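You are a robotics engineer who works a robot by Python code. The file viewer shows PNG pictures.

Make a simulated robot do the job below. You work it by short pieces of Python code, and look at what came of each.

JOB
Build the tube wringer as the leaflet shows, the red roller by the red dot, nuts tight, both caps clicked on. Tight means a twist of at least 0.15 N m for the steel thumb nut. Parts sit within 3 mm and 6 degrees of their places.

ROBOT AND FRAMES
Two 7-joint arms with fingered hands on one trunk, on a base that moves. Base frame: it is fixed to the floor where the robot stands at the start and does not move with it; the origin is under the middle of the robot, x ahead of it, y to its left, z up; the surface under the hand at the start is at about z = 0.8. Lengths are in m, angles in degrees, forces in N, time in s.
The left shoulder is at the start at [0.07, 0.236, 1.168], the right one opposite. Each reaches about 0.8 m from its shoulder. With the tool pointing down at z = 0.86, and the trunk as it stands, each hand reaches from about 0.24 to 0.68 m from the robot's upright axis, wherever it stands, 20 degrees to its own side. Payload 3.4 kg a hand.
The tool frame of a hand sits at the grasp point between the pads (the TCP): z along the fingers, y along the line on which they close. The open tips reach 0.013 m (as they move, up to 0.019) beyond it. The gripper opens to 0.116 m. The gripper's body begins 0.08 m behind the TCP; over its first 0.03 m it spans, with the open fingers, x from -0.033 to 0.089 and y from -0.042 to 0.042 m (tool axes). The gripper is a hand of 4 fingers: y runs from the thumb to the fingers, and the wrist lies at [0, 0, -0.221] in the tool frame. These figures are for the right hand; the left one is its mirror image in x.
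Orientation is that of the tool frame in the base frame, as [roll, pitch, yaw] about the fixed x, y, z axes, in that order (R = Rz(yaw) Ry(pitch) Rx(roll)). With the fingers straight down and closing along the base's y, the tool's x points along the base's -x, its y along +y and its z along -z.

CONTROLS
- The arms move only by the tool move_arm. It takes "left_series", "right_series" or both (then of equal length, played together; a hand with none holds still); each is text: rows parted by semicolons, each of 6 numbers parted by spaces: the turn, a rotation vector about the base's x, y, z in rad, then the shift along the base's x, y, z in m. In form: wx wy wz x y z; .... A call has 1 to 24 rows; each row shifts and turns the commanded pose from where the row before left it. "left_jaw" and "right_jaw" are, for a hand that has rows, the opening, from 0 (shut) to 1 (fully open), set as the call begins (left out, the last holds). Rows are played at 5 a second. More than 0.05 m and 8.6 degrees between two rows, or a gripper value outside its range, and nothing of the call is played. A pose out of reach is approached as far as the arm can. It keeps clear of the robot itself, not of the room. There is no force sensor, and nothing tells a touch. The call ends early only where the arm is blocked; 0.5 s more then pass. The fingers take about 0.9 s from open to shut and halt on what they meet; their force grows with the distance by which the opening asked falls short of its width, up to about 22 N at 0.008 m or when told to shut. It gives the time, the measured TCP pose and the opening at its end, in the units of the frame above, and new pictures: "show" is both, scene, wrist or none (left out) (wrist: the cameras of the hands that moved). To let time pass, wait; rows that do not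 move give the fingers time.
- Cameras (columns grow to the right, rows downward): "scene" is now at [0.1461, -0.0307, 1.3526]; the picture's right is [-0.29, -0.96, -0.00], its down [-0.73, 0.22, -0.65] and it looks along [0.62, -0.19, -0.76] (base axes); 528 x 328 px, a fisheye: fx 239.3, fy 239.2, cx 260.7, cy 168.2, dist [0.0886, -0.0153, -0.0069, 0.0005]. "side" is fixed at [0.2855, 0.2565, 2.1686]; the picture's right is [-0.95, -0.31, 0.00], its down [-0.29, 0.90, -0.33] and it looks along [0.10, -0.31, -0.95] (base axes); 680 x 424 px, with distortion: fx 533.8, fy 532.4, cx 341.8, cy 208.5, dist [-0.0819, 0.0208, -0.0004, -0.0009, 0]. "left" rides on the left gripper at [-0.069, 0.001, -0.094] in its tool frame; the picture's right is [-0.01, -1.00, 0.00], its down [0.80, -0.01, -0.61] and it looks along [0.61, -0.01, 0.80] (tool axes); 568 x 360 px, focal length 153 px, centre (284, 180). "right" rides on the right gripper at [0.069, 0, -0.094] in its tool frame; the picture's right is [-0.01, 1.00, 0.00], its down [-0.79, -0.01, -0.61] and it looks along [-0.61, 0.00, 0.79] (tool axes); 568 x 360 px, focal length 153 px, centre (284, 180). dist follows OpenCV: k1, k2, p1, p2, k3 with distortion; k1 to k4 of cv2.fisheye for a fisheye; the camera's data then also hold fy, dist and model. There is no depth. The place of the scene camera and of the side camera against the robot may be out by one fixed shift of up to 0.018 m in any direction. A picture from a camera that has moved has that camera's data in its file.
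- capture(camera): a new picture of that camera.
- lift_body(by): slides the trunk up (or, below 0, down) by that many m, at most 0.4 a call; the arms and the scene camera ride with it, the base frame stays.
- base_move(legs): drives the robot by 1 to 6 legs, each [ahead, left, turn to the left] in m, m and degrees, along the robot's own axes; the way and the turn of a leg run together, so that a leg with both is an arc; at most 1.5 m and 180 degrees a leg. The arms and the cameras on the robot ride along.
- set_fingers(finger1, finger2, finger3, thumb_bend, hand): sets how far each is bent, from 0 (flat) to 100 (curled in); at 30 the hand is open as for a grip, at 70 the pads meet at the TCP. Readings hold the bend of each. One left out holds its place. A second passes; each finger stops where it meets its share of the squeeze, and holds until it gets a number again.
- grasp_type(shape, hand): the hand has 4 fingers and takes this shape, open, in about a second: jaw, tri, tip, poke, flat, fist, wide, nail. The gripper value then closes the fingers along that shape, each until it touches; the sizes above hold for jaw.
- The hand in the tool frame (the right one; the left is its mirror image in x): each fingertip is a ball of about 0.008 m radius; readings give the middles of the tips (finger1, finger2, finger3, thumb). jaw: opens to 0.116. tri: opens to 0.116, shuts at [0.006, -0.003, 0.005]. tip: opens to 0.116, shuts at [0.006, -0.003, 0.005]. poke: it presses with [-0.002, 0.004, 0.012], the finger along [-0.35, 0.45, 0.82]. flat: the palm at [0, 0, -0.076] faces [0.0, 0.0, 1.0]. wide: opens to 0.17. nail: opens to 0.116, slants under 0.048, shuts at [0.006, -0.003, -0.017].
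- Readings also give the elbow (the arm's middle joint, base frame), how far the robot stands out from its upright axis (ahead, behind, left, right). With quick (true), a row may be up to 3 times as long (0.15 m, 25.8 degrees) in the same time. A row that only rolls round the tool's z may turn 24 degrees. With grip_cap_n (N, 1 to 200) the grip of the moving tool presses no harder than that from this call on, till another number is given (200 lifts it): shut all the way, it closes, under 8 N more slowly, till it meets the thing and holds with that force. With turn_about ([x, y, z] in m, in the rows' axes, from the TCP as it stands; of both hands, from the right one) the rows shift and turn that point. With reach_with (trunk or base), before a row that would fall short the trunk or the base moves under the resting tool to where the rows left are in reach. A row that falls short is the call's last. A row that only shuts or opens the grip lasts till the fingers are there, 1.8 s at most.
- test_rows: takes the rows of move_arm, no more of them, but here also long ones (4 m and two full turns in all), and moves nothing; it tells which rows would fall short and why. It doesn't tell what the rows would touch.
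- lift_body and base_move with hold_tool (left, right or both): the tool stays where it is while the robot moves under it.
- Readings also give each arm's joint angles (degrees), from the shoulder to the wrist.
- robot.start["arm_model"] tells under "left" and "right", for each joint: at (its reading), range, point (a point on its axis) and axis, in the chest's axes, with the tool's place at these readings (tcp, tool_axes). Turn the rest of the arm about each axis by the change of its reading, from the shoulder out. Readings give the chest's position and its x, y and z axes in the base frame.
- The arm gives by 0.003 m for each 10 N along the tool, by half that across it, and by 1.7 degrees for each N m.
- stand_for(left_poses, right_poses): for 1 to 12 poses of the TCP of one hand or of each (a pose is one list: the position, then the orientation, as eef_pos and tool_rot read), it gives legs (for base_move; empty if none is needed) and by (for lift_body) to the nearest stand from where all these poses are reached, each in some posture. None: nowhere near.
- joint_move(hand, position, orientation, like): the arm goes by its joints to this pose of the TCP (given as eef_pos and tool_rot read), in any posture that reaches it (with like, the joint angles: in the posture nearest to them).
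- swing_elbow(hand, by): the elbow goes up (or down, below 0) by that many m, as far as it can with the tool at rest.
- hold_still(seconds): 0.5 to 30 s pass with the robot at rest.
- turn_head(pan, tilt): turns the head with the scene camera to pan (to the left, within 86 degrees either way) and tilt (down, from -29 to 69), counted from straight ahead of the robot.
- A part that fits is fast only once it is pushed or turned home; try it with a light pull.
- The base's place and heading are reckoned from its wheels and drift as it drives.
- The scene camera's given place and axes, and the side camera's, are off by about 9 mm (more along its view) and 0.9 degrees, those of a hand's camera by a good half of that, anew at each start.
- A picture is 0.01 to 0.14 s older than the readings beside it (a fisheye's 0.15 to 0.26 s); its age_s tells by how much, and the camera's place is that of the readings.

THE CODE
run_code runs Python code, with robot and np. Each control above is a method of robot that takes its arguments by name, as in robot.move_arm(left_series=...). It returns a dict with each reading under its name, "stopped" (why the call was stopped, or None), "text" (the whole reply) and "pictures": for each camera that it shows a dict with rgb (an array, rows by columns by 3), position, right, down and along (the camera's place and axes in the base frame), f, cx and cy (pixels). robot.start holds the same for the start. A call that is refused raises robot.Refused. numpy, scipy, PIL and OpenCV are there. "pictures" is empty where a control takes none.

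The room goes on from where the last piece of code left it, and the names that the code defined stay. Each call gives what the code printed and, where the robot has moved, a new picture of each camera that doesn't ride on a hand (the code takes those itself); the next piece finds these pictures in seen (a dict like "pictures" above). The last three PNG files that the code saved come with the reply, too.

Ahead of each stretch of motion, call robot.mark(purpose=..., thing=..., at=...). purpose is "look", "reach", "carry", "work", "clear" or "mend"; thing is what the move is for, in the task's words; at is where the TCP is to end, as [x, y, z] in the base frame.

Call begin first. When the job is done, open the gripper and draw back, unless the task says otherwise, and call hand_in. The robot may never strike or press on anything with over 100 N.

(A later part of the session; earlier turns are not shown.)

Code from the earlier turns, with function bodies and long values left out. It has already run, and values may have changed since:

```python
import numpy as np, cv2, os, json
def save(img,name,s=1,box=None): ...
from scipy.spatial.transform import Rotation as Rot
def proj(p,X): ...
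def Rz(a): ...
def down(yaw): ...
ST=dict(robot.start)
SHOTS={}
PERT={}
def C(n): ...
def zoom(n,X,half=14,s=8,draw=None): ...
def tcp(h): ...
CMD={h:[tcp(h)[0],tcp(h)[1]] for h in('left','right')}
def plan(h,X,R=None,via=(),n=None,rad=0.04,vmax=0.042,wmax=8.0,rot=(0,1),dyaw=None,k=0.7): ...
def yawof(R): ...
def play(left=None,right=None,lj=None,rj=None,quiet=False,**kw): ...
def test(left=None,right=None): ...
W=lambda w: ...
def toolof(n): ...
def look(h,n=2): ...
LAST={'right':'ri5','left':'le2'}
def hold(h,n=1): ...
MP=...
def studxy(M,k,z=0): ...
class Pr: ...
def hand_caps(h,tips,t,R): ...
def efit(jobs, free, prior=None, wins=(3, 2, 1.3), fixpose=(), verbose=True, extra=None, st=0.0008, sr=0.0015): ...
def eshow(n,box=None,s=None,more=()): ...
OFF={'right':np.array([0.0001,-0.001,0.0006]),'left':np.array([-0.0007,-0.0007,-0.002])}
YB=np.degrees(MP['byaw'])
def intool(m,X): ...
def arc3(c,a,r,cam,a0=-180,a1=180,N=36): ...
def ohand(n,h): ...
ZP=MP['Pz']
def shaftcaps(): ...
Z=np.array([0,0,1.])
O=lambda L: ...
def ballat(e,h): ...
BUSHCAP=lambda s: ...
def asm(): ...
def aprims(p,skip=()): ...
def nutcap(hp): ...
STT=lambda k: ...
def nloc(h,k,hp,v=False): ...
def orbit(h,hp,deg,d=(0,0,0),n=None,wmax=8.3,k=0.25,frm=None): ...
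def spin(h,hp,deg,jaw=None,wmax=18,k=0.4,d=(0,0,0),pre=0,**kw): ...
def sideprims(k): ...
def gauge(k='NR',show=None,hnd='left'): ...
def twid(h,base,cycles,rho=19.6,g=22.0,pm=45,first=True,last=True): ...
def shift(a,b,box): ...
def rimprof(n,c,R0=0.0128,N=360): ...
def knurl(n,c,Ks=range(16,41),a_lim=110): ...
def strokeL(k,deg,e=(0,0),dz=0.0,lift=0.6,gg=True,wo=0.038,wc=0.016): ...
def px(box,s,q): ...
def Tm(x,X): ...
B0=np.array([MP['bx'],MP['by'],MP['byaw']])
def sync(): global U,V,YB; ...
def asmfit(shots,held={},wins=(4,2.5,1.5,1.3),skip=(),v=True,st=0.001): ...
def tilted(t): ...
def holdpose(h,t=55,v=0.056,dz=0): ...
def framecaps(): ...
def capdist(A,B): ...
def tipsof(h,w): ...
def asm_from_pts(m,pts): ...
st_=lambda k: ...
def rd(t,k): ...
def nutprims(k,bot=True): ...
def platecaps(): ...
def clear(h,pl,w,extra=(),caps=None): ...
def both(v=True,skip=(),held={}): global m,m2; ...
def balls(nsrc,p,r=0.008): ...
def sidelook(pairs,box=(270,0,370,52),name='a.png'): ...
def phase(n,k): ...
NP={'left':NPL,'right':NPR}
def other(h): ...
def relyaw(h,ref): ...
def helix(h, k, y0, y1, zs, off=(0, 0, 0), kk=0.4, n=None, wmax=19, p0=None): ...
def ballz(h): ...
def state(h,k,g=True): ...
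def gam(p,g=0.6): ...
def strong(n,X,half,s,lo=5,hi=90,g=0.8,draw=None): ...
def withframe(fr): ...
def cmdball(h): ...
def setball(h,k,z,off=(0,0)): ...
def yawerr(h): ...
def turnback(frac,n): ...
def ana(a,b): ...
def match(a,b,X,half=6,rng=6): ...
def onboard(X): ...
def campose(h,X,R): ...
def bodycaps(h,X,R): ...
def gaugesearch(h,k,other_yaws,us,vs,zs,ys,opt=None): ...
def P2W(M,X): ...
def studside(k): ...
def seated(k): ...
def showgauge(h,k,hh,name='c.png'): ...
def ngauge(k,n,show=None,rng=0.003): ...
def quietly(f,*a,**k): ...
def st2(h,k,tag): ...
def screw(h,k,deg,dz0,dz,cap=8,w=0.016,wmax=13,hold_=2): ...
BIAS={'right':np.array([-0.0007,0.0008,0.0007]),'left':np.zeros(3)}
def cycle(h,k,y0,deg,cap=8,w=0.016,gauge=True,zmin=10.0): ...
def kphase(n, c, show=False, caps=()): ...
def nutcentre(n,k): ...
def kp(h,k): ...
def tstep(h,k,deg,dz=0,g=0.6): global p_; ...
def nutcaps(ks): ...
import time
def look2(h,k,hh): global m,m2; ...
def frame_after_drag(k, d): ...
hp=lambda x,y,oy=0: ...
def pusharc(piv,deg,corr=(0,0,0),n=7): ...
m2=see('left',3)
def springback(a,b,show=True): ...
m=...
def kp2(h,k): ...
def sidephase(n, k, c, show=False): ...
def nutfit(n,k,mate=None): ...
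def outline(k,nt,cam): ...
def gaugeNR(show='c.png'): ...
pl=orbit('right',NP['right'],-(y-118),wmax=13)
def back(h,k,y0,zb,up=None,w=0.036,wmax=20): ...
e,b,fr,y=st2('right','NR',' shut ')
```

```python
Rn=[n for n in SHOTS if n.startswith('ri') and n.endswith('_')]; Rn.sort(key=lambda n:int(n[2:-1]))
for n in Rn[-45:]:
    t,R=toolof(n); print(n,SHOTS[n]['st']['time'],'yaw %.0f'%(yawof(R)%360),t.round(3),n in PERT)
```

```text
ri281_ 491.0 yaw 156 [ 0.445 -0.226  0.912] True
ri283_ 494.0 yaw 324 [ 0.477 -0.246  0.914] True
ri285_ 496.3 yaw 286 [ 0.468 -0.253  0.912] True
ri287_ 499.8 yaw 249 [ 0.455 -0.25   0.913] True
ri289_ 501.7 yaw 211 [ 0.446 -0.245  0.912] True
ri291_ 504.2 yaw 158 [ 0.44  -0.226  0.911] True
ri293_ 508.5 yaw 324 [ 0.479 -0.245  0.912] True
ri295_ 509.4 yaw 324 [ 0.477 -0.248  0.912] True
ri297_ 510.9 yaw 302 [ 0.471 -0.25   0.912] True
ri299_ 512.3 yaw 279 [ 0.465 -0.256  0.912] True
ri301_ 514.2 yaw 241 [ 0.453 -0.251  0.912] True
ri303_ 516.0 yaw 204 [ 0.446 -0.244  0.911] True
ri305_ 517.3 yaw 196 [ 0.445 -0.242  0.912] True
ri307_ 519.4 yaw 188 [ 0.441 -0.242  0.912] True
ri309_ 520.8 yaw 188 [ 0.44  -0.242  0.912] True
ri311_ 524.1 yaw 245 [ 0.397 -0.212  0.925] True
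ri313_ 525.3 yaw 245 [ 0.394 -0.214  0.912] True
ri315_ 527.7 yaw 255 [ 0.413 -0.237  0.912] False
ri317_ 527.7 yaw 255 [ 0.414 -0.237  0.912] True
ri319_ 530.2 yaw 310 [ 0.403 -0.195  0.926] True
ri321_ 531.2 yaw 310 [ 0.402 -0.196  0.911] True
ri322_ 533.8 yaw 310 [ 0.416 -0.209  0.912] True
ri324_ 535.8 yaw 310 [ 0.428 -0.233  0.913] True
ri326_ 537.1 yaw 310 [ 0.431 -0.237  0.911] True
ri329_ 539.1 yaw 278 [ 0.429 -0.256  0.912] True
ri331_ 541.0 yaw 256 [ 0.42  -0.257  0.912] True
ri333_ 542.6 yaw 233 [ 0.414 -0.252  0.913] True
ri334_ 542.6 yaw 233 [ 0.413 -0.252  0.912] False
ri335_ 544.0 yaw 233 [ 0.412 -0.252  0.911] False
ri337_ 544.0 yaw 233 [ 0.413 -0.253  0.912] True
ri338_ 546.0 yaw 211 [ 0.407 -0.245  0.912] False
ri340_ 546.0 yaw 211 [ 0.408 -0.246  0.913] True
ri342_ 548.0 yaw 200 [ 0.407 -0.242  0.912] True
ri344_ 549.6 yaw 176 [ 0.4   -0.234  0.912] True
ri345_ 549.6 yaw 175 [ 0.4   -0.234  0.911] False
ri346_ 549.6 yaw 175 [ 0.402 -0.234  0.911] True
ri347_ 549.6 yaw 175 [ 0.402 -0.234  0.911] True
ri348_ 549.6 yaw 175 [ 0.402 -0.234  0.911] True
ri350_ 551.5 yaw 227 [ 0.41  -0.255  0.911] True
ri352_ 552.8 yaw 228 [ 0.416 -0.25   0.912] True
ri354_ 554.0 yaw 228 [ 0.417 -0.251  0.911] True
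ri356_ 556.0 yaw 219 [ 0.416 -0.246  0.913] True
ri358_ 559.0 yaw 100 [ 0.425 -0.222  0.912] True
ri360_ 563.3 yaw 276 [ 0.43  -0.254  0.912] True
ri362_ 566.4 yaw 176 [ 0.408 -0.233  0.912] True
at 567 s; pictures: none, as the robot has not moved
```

```python
fr_now=(MP['bx'],MP['by'],MP['byaw']); MPs=dict(MP)
def reframe(n,fr):
    # copy of shot n, moved so that the frame (at pose fr when it was taken) stands at its present pose
    p=dict(SHOTS[n]); Q=Rz(np.degrees(fr_now[2]-fr[2])); p['position']=np.r_[fr_now[:2],0]+Q@(p['position']-np.r_[fr[:2],0])
    for k in('right','down','along'): p[k]=Q@p[k]
    nn=n+'x'; SHOTS[nn]=p; pe=PERT.get(n,np.zeros(6)); PERT[nn]=np.r_[Q@pe[:3],Q@pe[3:]]; return nn
fp=lambda a,b,c:(B0[0]+a/1000,B0[1]+b/1000,B0[2]+np.radians(c))
S=[reframe('ri350_',fp(1.5,-2.9,-4.3)),reframe('ri352_',fp(2.1,-1.8,-4.0)),reframe('ri356_',fp(2.0,-1.4,-3.4)),reframe('ri358_',fp(1.9,-0.4,-5.4)),reframe('ri360_',fp(2.4,0.3,-6.9)),reframe('ri362_',fp(2.1,0,-6.7))]
def nutpr(k):
    def c_(M,dz=0): return np.r_[studxy(M,k)[:2]+[M['ox'+k],M['oy'+k]],ZP+M['h'+k]-dz]
    return [Pr('t'+k,lambda M,c:arc3(c_(M),Z,M['rN'],c,-100,100,40),own=True,sig=0.7),Pr('b'+k,lambda M,c:arc3(c_(M,0.009),Z,M['rN'],c,115,245,24),own=True,sig=1.0),Pr('h'+k,lambda M,c:arc3(c_(M),Z,0.003,c,N=16),'Y',own=True,sig=1.0)]
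for k in('NR','FR'): MP.update({'ox'+k:0.,'oy'+k:0.,'h'+k:0.0123})
MP['rN']=0.0127
jobs={n:(aprims(C(n),skip=('NR',)),(),asm()) for n in S}
efit(jobs,['pu','pv','pyw'],prior=dict(pu=0.0005,pv=0.0005,pyw=0.01),wins=(3,2,1.3),st=0.002,sr=0.002,verbose=1)
efit({n:(nutpr('NR')+nutpr('FR'),(),shaftcaps()) for n in S},['oxNR','oyNR','hNR','oxFR','oyFR','hFR','rN'],fixpose=S,wins=(2,1.5,1.3),prior=dict(rN=0.0002))
ims=[]
for n in S: q=proj(C(n),STT('NR'))[0]; ims.append(eshow(n,box=np.r_[q.round()-30,q.round()+30],s=7))
save(np.vstack([np.hstack(ims[:3]),np.hstack(ims[3:])]),'a.png')
```

```text
pu=-0.08(0.09) pv=-0.66(0.21) pyw=4.70(1.09)
ri350_x pert [-0.22 -1.84  0.1 ] [ 0.03  0.06 -0.05] sd [0.24 0.31 0.3 ] pw:32/0.28 pb:9/0.35 psh:27/0.22 eu1:13/0.49 eu-1:43/0.35
ri352_x pert [ 0.19 -1.16  0.71] [ 0.03  0.06 -0.02] sd [0.25 0.31 0.3 ] pw:40/0.45 pb:6/0.47 psh:28/0.13 eu1:22/0.31 eu-1:48/0.22
ri356_x pert [ 0.07 -0.69  2.05] [ 0.01 -0.01 -0.07] sd [0.25 0.32 0.24] pw:38/0.14 pb:9/0.18 pa:1/0.87 psh:36/0.57 eu1:18/0.86 eu-1:47/0.15
ri358_x pert [ 0.14 -0.93  0.09] [-0.08  0.05  0.01] sd [0.34 0.35 0.41] pw:16/0.25 pb:13/0.35 psh:10/0.08 eu1:30/0.08 eu-1:24/0.27 ev-1:23/0.27
ri360_x pert [ 0.   -1.21  0.85] [ 0.01 -0.05 -0.06] sd [0.25 0.34 0.23] pw:37/0.08 pa:8/0.15 pb:7/0.15 psh:26/0.17 topFL:6/0.89 eu-1:37/0.52
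ri362_x pert [ 0.18  0.14 -0.29] [-0.08  0.   -0.01] sd [0.25 0.3  0.19] pw:50/0.23 pb:20/0.13 pa:8/0.08 psh:33/0.22 topNL:9/0.52 eu1:15/0.18
oxNR=0.64(0.09) oyNR=-0.10(0.09) hNR=13.11(0.15) oxFR=0.59(0.05) oyFR=0.18(0.07) hFR=13.04(0.14) rN=12.51(0.04)
ri350_x  tNR:39/0.39 bNR:17/0.42 hNR:13/0.37 tFR:40/0.26 bFR:22/0.38 hFR:16/0.76
ri352_x  tNR:36/0.53 bNR:17/0.70 hNR:16/0.44 tFR:40/0.31 bFR:19/0.53 hFR:16/0.52
ri356_x  tNR:24/0.30 bNR:7/0.46 hNR:13/0.51 tFR:40/0.18 bFR:21/0.18 hFR:15/0.61
ri358_x  tNR:29/0.35 bNR:16/0.35 hNR:16/0.31 tFR:28/0.54 bFR:22/0.66 hFR:11/0.52
ri360_x  tNR:39/0.14 bNR:19/0.29 hNR:14/0.36
ri362_x  tNR:22/0.18 bNR:18/0.21 hNR:16/0.25 tFR:37/0.47 bFR:22/0.34 hFR:14/0.53
at 567 s; pictures: a.png
```

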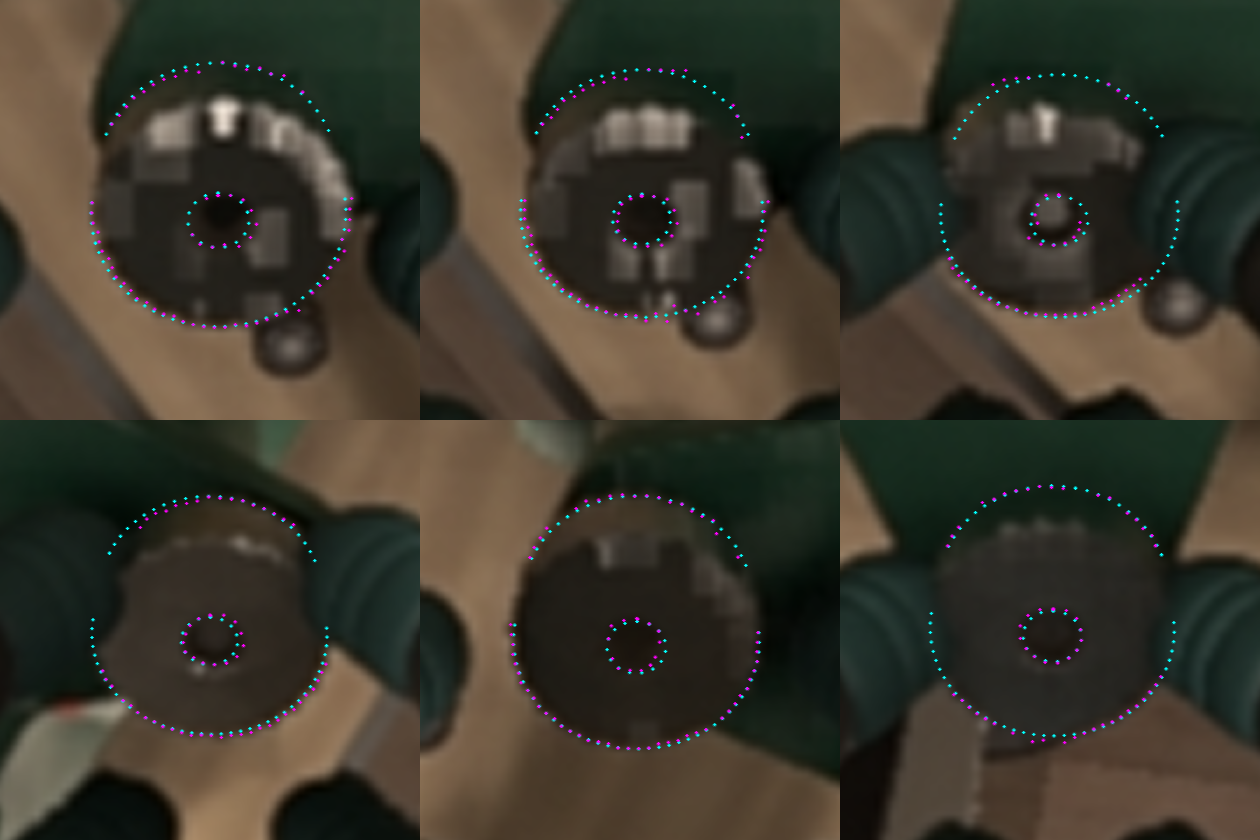

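```python
for k in('pu','pv','pyw'): MP[k]=MPs[k]
MP['nt']=0.0128
p_=kp('right','NR')
c,R=CMD['right']; c1=c+R@np.array([0.0005,-0.0007,0.0003])
quietly(play,right=[(c1,R)]*2+orbit('right',NP['right'],-22.5,(0,0,-0.8),frm=(c1,R)),rj=W(0.011),grip_cap_n=20,quiet=True)
e,b,fr,y=st2('right','NR',' shut '); p1=kp('right','NR'); print('moved',(p_-p1+2)%15-2,ST['stopped']); p_=p1
print(np.round(np.array(ST['right_fingertips'])*1000,1).tolist(), yawerr('right')); gaugeNR()
save(strong(m,STT('NR'),40,12,lo=10,hi=140),'a.png')
```

```text
phase rel frame 5.4 [(14.6, 0.13, 92), (12.6, 0.1, 22), (14.3, 0.12, 114)] nut in tool [19.4 -1.1  1.3]
 shut  t=570 rel [1.5 0.5] ball 9.7 off z 0.5 y [ 14.8   5.5  -6.5 -14.8] frame [ 1.9  0.4 -6.6] yawerr 0.56
   phase rel frame 9.6 [(3.3, 0.18, 105), (4.5, 0.17, 29), (3.6, 0.17, 135)] nut in tool [17.8 -0.2  0.7]
moved 10.823329553683458 None
[[19.2, 14.8, 3.6], [-19.1, 5.5, 0.7], [-18.6, -6.5, 0.6], [18.5, -14.8, 4.2]] rot err cam [-0.28 -0.42  0.56] read [-0.17 -0.58  0.41]
GAUGE top 13.33 [14, 4]
at 571 s; pictures: scene, side, c.png, a.png
```

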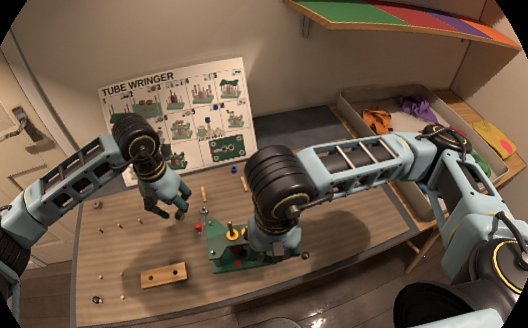

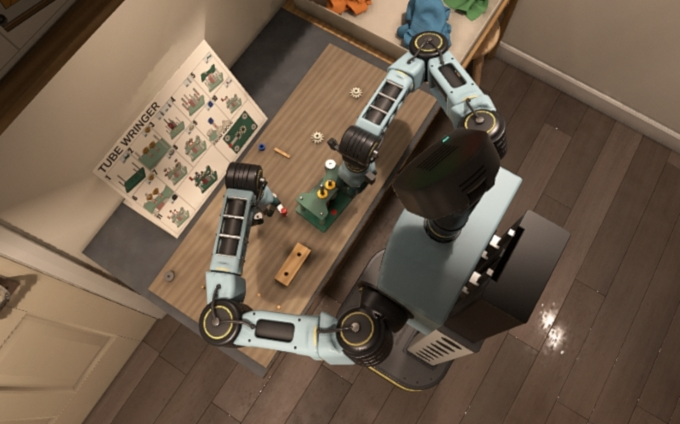

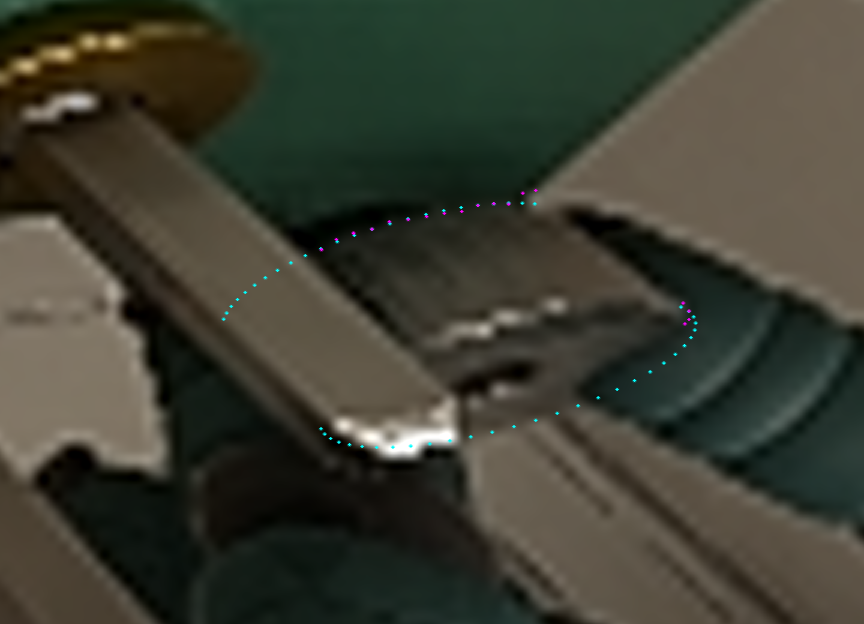

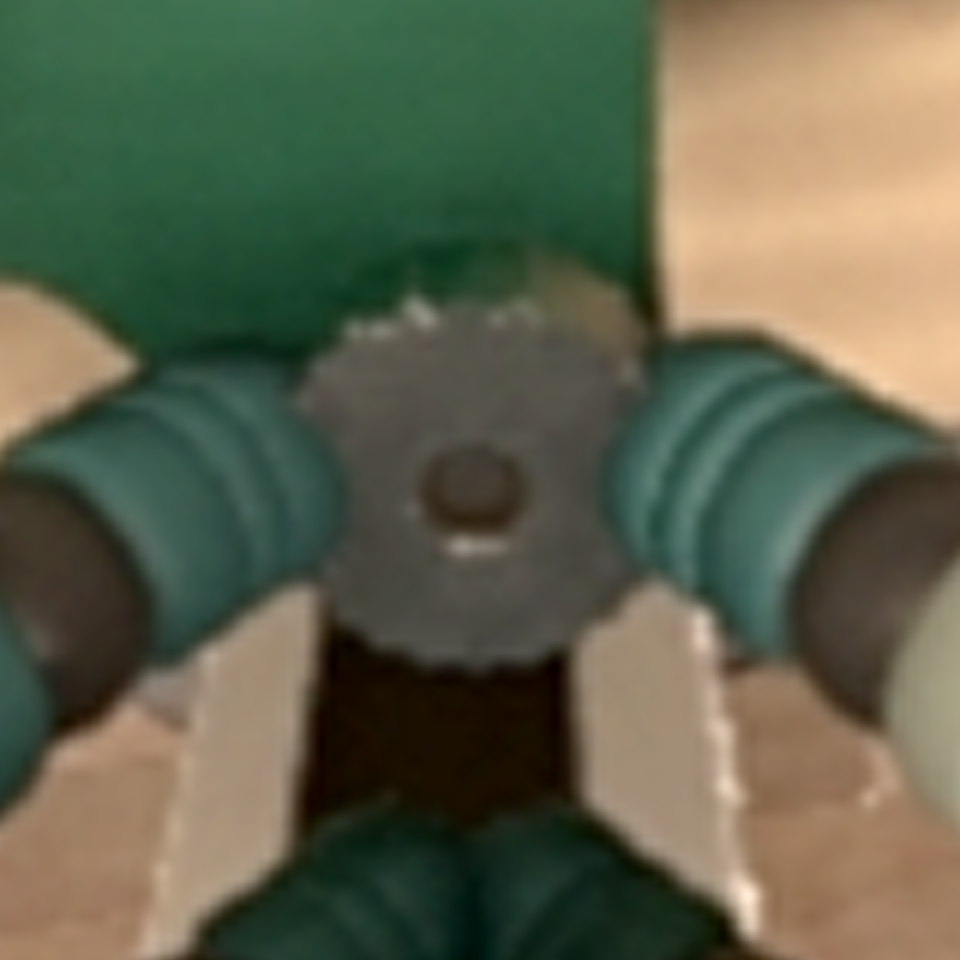

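```python
r,b,dp=tstep('right','NR',9,dz=0,g=0.3); print(yawerr('right'),np.round(np.array(ST['right_fingertips'])*1000,1).tolist())
ref1=look('right',8); PERT[ref1]=PERT[m].copy(); kp('right','NR')
save(strong(m,STT('NR'),40,12,lo=10,hi=140),'a.png')
```

```text
turn  t=572 rel [ 1.5 -0.4] ball 10.0 off z 1.1 y [ 14.3   5.5  -6.5 -14.8] frame [ 2.2  0.9 -6.8] yawerr 0.37
   phase rel frame 2.5 [(9.8, 0.11, 107), (0.6, 0.2, 35), (11.3, 0.05, 142)] nut in tool [18.  -0.4  0.8]
   moved (mod 15) 7.1 None
rot err cam [-0.15 -0.43  0.37] read [-0.32 -0.63  0.71] [[19.3, 14.3, 4.1], [-19.1, 5.5, 0.7], [-18.6, -6.5, 0.6], [18.5, -14.8, 4.2]]
   phase rel frame 11.6 [(6.5, 0.13, 102), (2.9, 0.22, 31), (5.4, 0.12, 134)] nut in tool [18.3 -0.6  1.3]
at 573 s; pictures: scene, side, a.png
```

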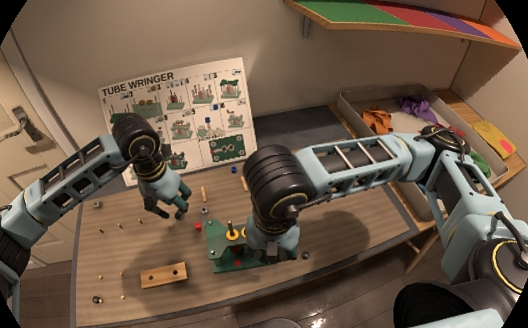

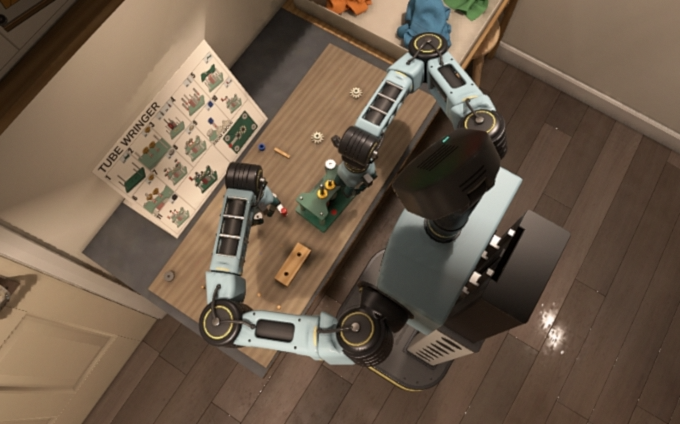

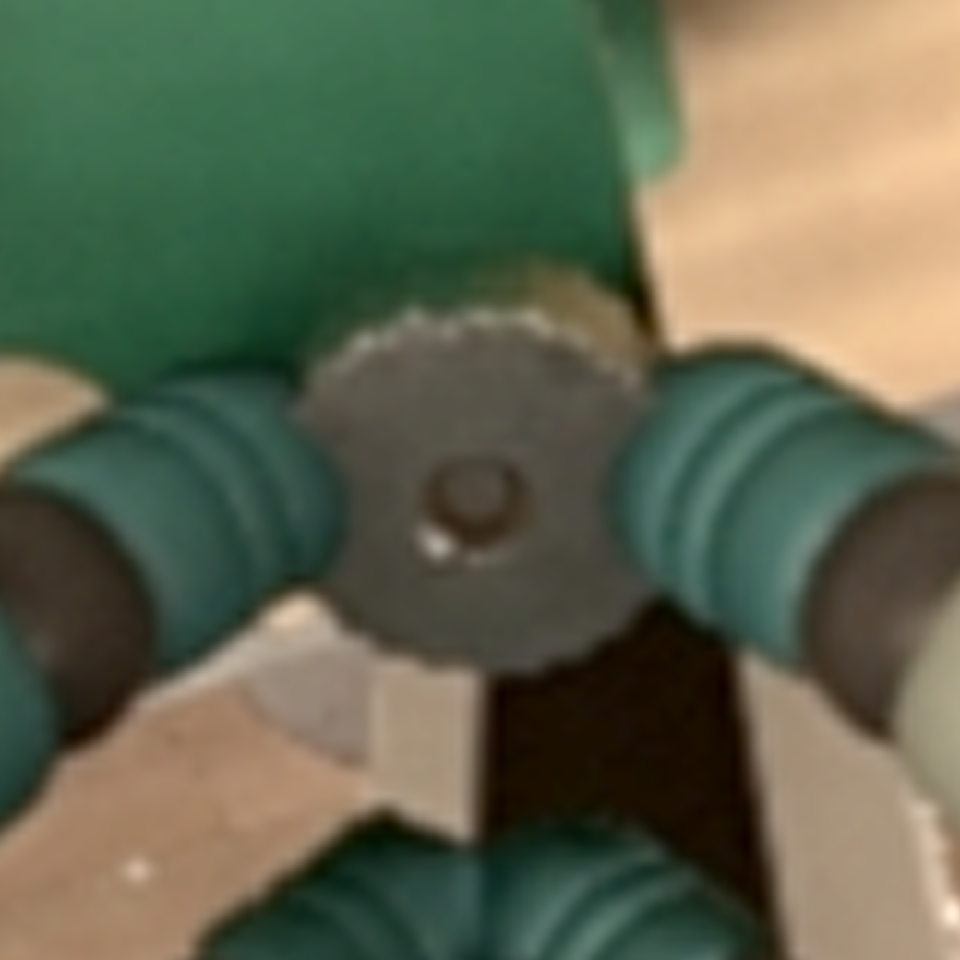

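```python
for i in range(2):
    ref1=look('right',6); PERT[ref1]=PERT[m].copy(); kp('right','NR'); print(SHOTS[ref1].get('age_s'),ST['time'])
A=strong(ref1,STT('NR'),30,10,lo=10,hi=140)
p0_,R0_=tcp('right')
quietly(play,right=hold('right',3),rj=W(0.034),quiet=True)
ref2=look('right',8); springback(ref1,ref2)
p1_,R1_=tcp('right'); print((p1_-p0_)*1000,np.degrees(Rot.from_matrix(R1_@R0_.T).as_rotvec()))
st2('right','NR',' open '); p1=kp('right','NR'); gaugeNR()
save(np.hstack([A,strong(m,STT('NR'),30,10,lo=10,hi=140)]),'b.png')
```

```text
phase rel frame 11.5 [(6.4, 0.14, 103), (2.9, 0.22, 31), (5.3, 0.12, 135)] nut in tool [18.3 -0.6  1.3]
0.03 571.6
   phase rel frame 11.5 [(6.4, 0.14, 102), (2.8, 0.22, 32), (5.3, 0.12, 135)] nut in tool [18.3 -0.6  1.3]
0.03 571.6
n 96 inl 31 shift mm [-0.3  -0.31 -0.73] turn deg [ 0.294  0.077 -0.159] -> twist 0.093 Nm
[-0.4  2.1 -1. ] [ 0.589   0.321  -0.4979]
 open  t=575 rel [ 0.9 -0.8] ball 9.6 off z 0.8 y [ 25.2  25.7 -23.8 -25.2] frame [ 1.6  0.4 -6.7] yawerr 0.17
   phase rel frame 12.0 [(6.1, 0.13, 154), (14.3, 0.09, 44), (5.9, 0.08, 198)] nut in tool [18.5 -1.   0.5]
GAUGE top 13.13 [13, 5]
at 575 s; pictures: scene, side, a.png, c.png, b.png
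```

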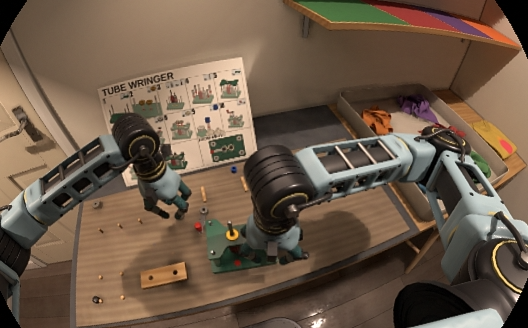

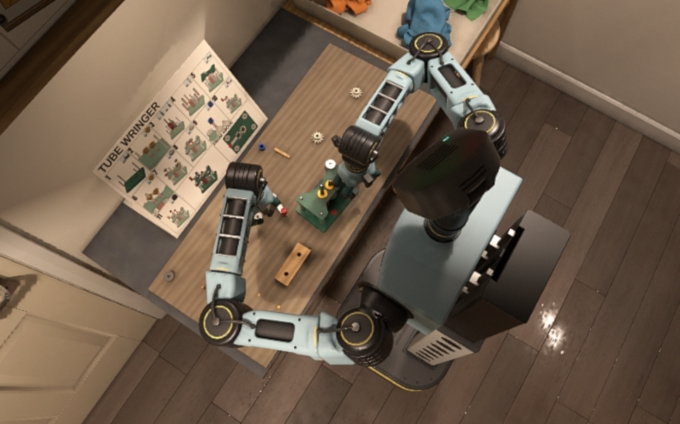

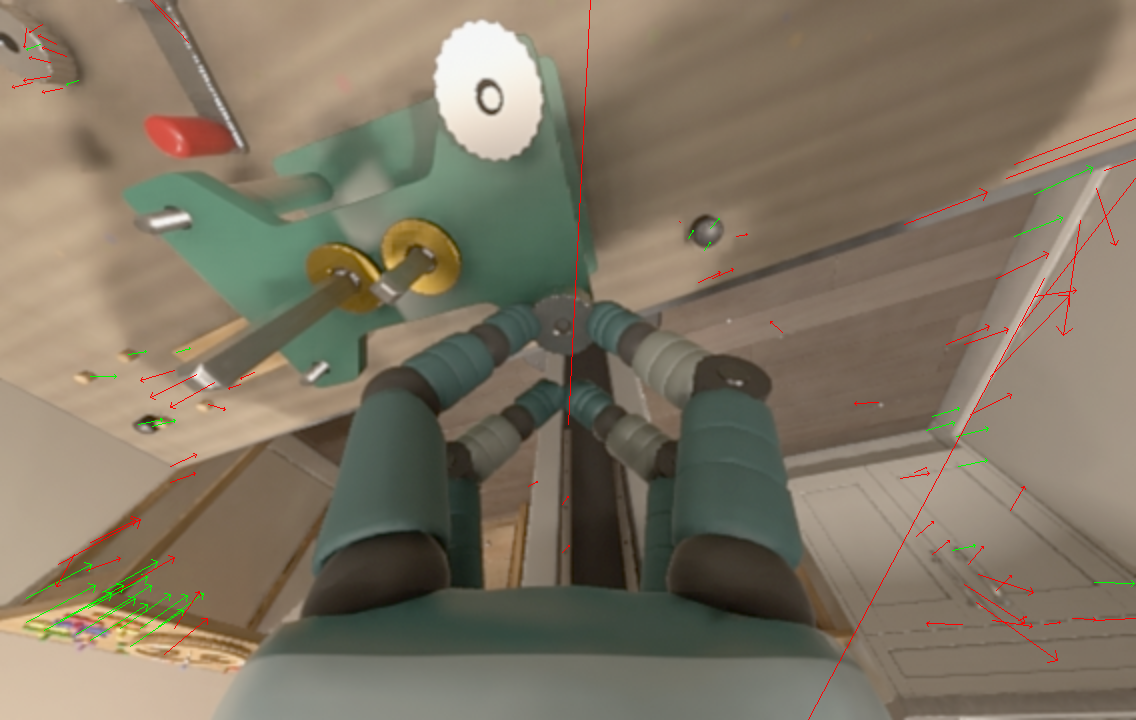

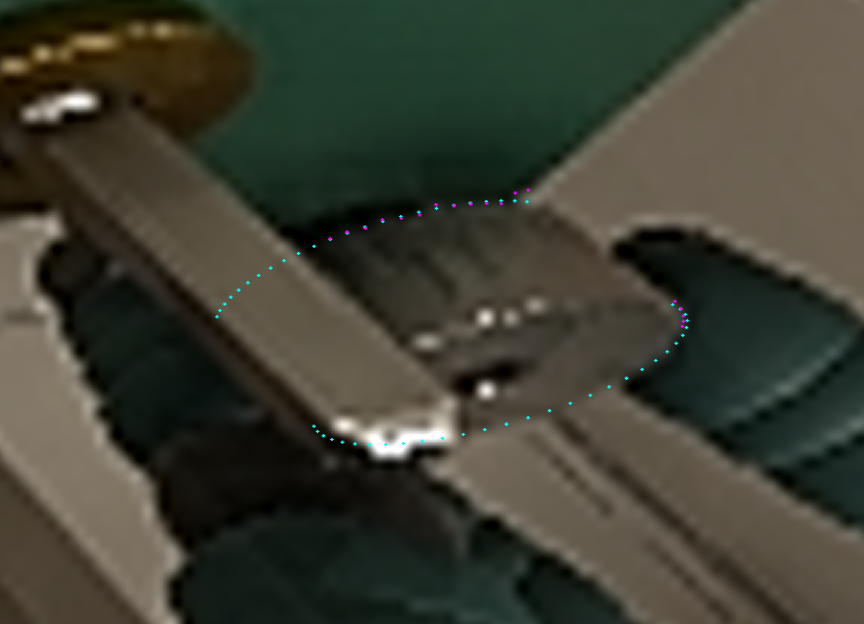

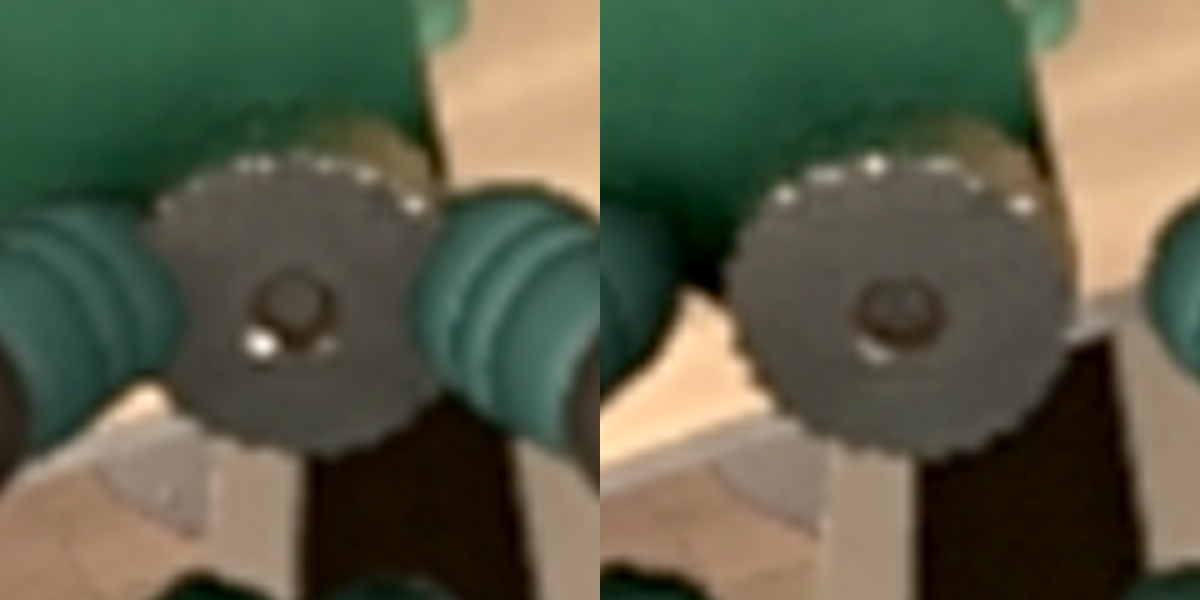

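```python
MP['nt']=0.0128
print('FR now',kp('right','FR'))
c,R=CMD['right']; y=relyaw('right',164)
Rr=down(YB+278); Xr=np.r_[STT('FR')[:2]-[0.0,-0.0002],ZP+0.022]-Rr@NP['right']
pr=plan('right',Xr,Rr,via=[c+[0,0,0.027],Xr+[0,0,0.013]],n=12,rad=0.012,rot=(0.2,0.95),k=0.5,dyaw=278-y)
print(clear('right',pr,0.034)); print(np.round([np.degrees(Rot.from_matrix(a[1]@b[1].T).magnitude()) for a,b in zip(pr[:-1],pr[1:])]))
test(right=pr)
oh=ohand(m,'left')+bodycaps('left',*toolof(m2)); print([round(1000*capdist(hand_caps('right',tipsof('right',0.034),p,R)+bodycaps('right',p,R),oh)) for p,R in pr])
```

```text
phase rel frame 13.6 [(7.2, 0.22, 160), (13.1, 0.04, 130), (7.5, 0.11, 290)] nut in tool [ 81.7 -17.4   1.4]
FR now 13.590933080193675
[4, 9, 16, 12, 8, 7, 8, 13, 16, 18, 13, 9]
[ 0.  4. 10. 13. 15. 15. 15. 14. 12. 10.  3.]
every row is in reach
right fingertips at the last pose, as now bent (base frame): [[0.512, -0.262, 0.921], [0.504, -0.299, 0.92], [0.456, -0.288, 0.921], [0.463, -0.252, 0.92]]
[132, 134, 135, 134, 133, 126, 114, 107, 104, 106, 110, 111]
at 575 s; pictures: scene, side
```

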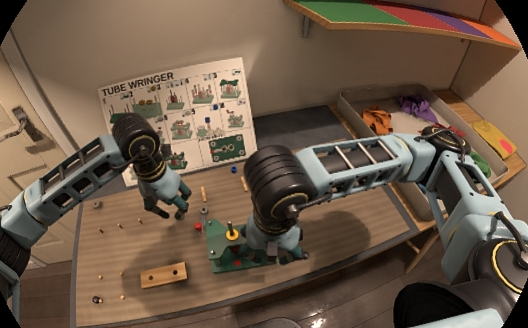

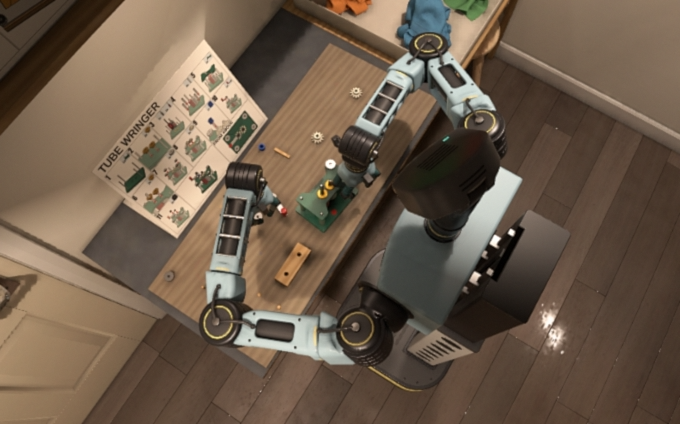

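```python
robot.mark(purpose='work',thing='far right thumb nut: last firm twist',at=(Xr-[0,0,0.012]).tolist())
quietly(play,right=pr,quick=True,quiet=True)
e,b,fr,y=st2('right','FR',' over '); x=intool(m,nutcentre(m,'FR')); print(x*1000)
c,R=CMD['right']; d=R@np.r_[x[:2]-NP['right'][:2],0]; print(d*1000)
if np.abs(d).max()<0.005:
    X=c+0.9*d+[0,0,(9.8-b)/1000]
    quietly(play,right=plan('right',X,via=[np.r_[X[:2],c[2]-0.004]],n=3,rad=0.003,k=0.5),quiet=True)
    e,b,fr,y=st2('right','FR',' down '); p_=kp('right','FR')
save(strong(m,STT('FR'),40,12,lo=10,hi=140),'a.png')
```

```text
over  t=578 rel [-0.  -0.9] ball 22.5 off z -0.1 y [ 25.2  25.7 -23.8 -25.2] frame [ 2.4  0.  -7. ] yawerr 0.21
[20.697   0.8854 13.9935]
[1.2467 1.4523 0.    ]
 down  t=579 rel [0.7 2.4] ball 11.8 off z 1.9 y [ 25.2  25.7 -23.8 -25.2] frame [ 2.8  0.3 -6.9] yawerr 0.24
   phase rel frame 13.4 [(7.6, 0.11, 156), (5.8, 0.13, 50), (7.1, 0.11, 207)] nut in tool [17.5 -0.3  3.3]
at 579 s; pictures: scene, side, a.png
```

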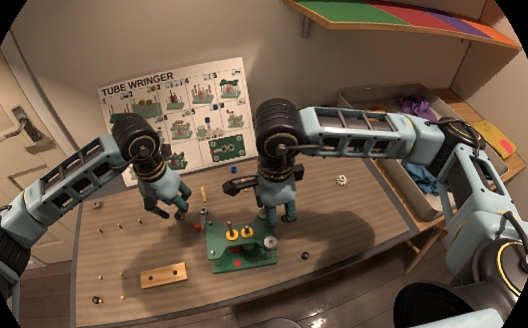

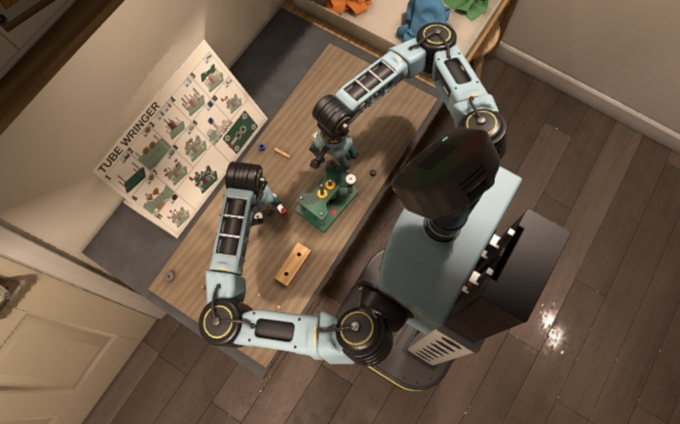

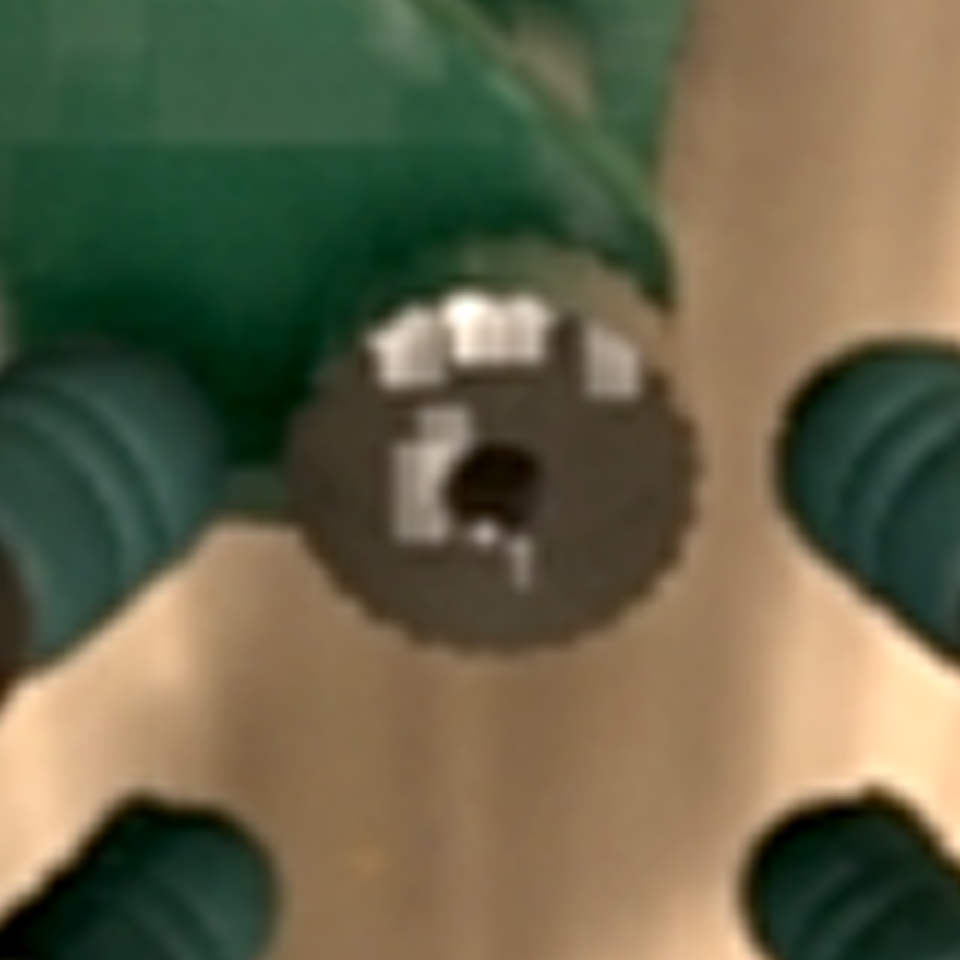

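```python
c,R=CMD['right']; c1=c+R@np.array([-0.0014,-0.0003,0.0020])
quietly(play,right=[(c1,R)]*3+orbit('right',NP['right'],-25,(0,0,-0.3),frm=(c1,R)),rj=W(0.011),grip_cap_n=20,quiet=True)
e,b,fr,y=st2('right','FR',' shut '); p1=kp('right','FR'); print('moved',(p_-p1+2)%15-2,ST['stopped']); 
print(np.round(np.array(ST['right_fingertips'])*1000,1).tolist(), yawerr('right'))
time.sleep(2); p2=kp2('right','FR'); print('moved',(p_-p2+2)%15-2)
save(strong(LAST['right'],STT('FR'),40,12,lo=10,hi=140),'a.png')
```

```text
shut  t=581 rel [0.4 1.4] ball 11.9 off z 3.2 y [ 14.8   3.7  -4.7 -14.1] frame [ 2.1  0.1 -6.9] yawerr 0.43
   phase rel frame 11.0 [(4.6, 0.1, 105), (4.9, 0.09, 59), (4.7, 0.1, 164)] nut in tool [18.3  0.2  2.3]
moved 2.358755604940299 None
[[19.0, 14.8, 2.7], [-18.9, 3.7, 0.6], [-18.9, -4.7, 1.1], [17.6, -14.1, 3.6]] rot err cam [ 0.47 -0.08  0.43] read [ 0.36 -0.03  0.59]
   phase rel frame 10.9 [(4.8, 0.14, 101), (4.3, 0.13, 61), (4.6, 0.13, 163)] nut in tool [18.4  0.3  2.3]
moved 2.4587556049403005
at 582 s; pictures: scene, side, a.png
```

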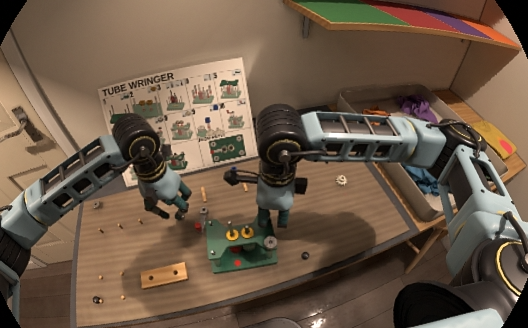

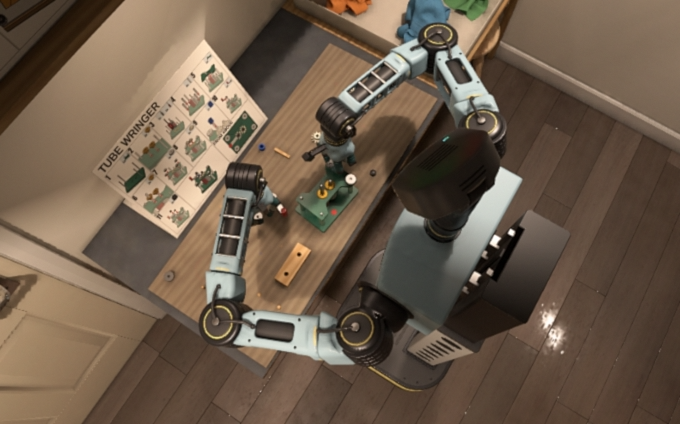

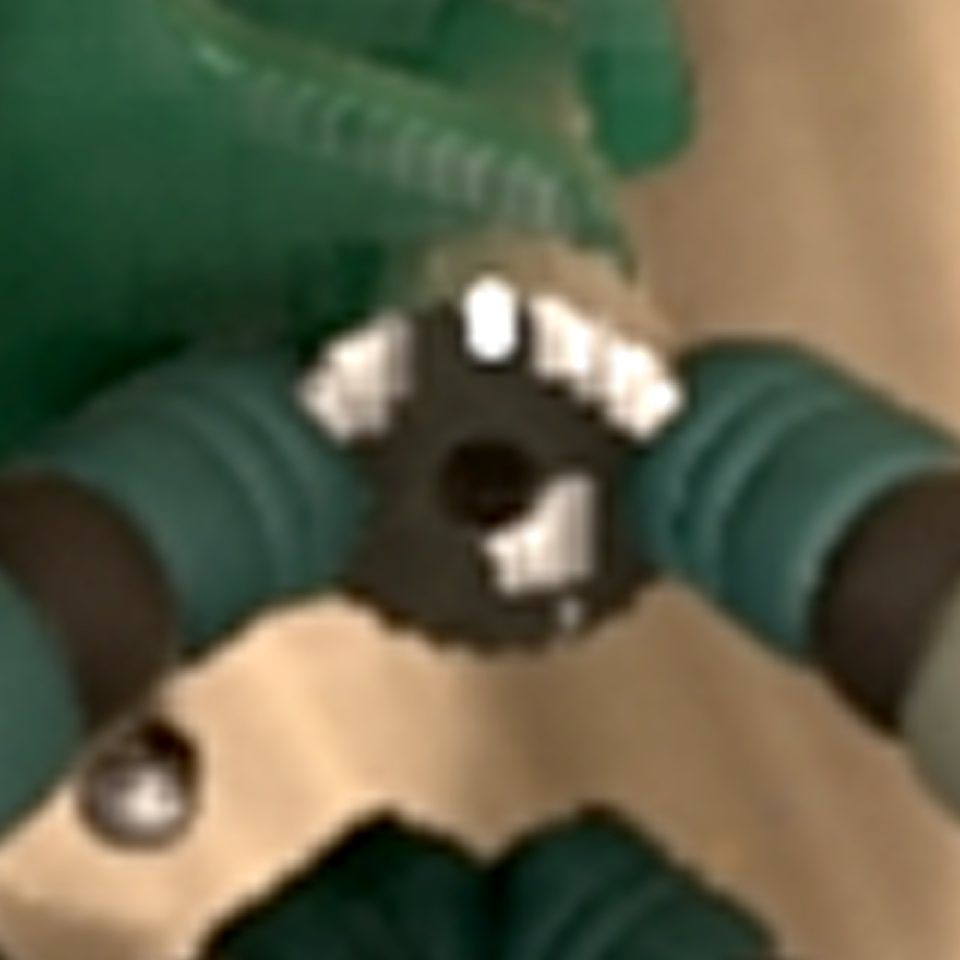

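```python
p_=p2
r,b,dp=tstep('right','FR',10,dz=0,g=0.3); print(yawerr('right'),np.round(np.array(ST['right_fingertips'])*1000,1).tolist())
time.sleep(2); p3=kp2('right','FR'); print('moved',(p2-p3+2)%15-2)
save(strong(LAST['right'],STT('FR'),40,12,lo=10,hi=140),'a.png')
```

```text
turn  t=583 rel [-2.5 -3.5] ball 9.8 off z 2.4 y [ 15.5   9.9 -10.2 -14. ] frame [ 2.3  0.1 -5.9] yawerr 0.30
   phase rel frame 13.7 [(9.4, 0.13, 72), (7.2, 0.11, 68), (8.4, 0.11, 140)] nut in tool [24.5  0.3  1.3]
   moved (mod 15) 12.3 None
rot err cam [0.08 0.2  0.3 ] read [0.08 0.21 0.39] [[19.4, 15.5, 4.0], [-19.1, 9.9, 4.6], [-19.3, -10.2, 2.9], [18.8, -14.0, 4.6]]
   phase rel frame 0.4 [(10.3, 0.12, 73), (9.9, 0.14, 76), (10.1, 0.13, 149)] nut in tool [25.5  0.4  1.8]
moved 10.572419550591654
at 584 s; pictures: scene, side, a.png
```

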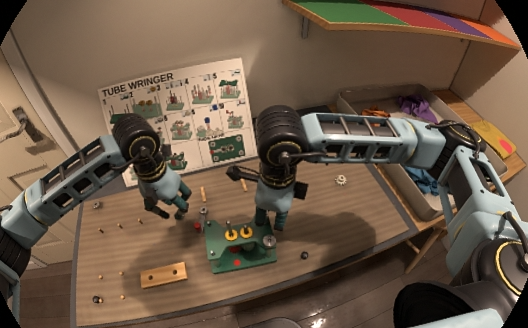

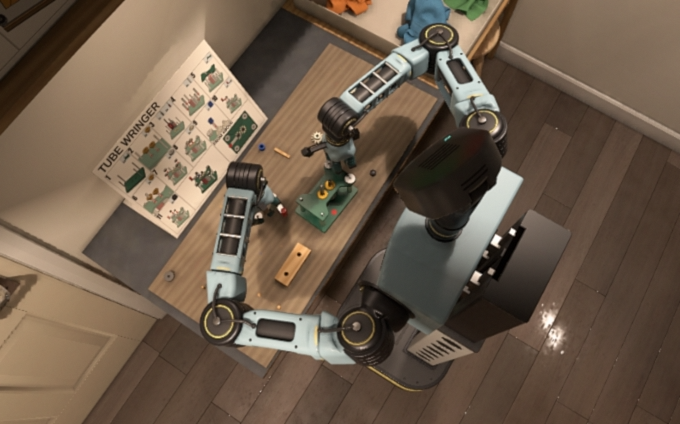

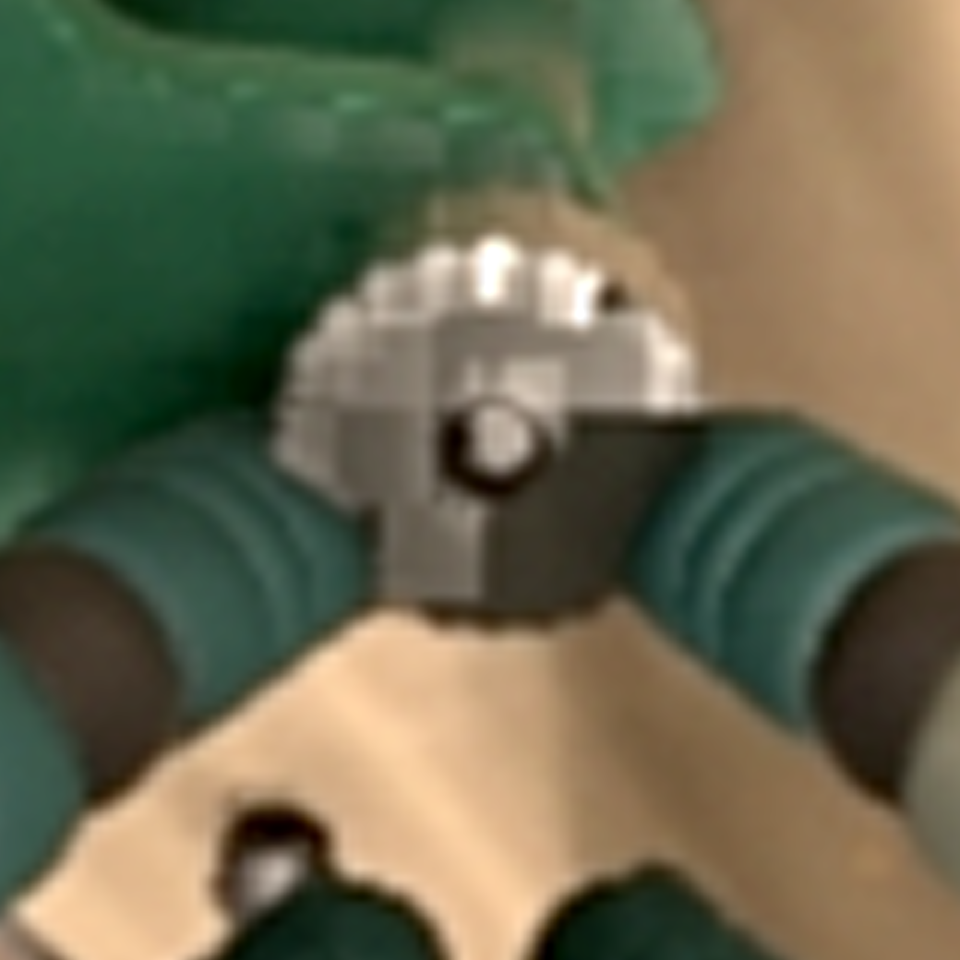

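```python
c,R=CMD['right']
quietly(play,right=[(c+[0,0,0.0015],R),(c+[0,0,0.003],R)],rj=W(0.034),quiet=True)
time.sleep(2)
e,b,fr,y=st2('right','FR',' open '); p4=kp('right','FR'); print(relyaw('right',243))
save(strong(LAST['right'],STT('FR'),40,12,lo=10,hi=140),'a.png')
```

```text
open  t=585 rel [-2.6 -3.3] ball 10.4 off z -0.5 y [ 25.6  25.9 -25.3 -24.7] frame [ 3.7  2.5 -4.3] yawerr 0.36
   phase rel frame 0.8 [(13.1, 0.09, 147), (10.8, 0.11, 95), (12.1, 0.09, 242)] nut in tool [23.7  0.6  1.5]
240.62777346151137
at 586 s; pictures: scene, side, a.png
```

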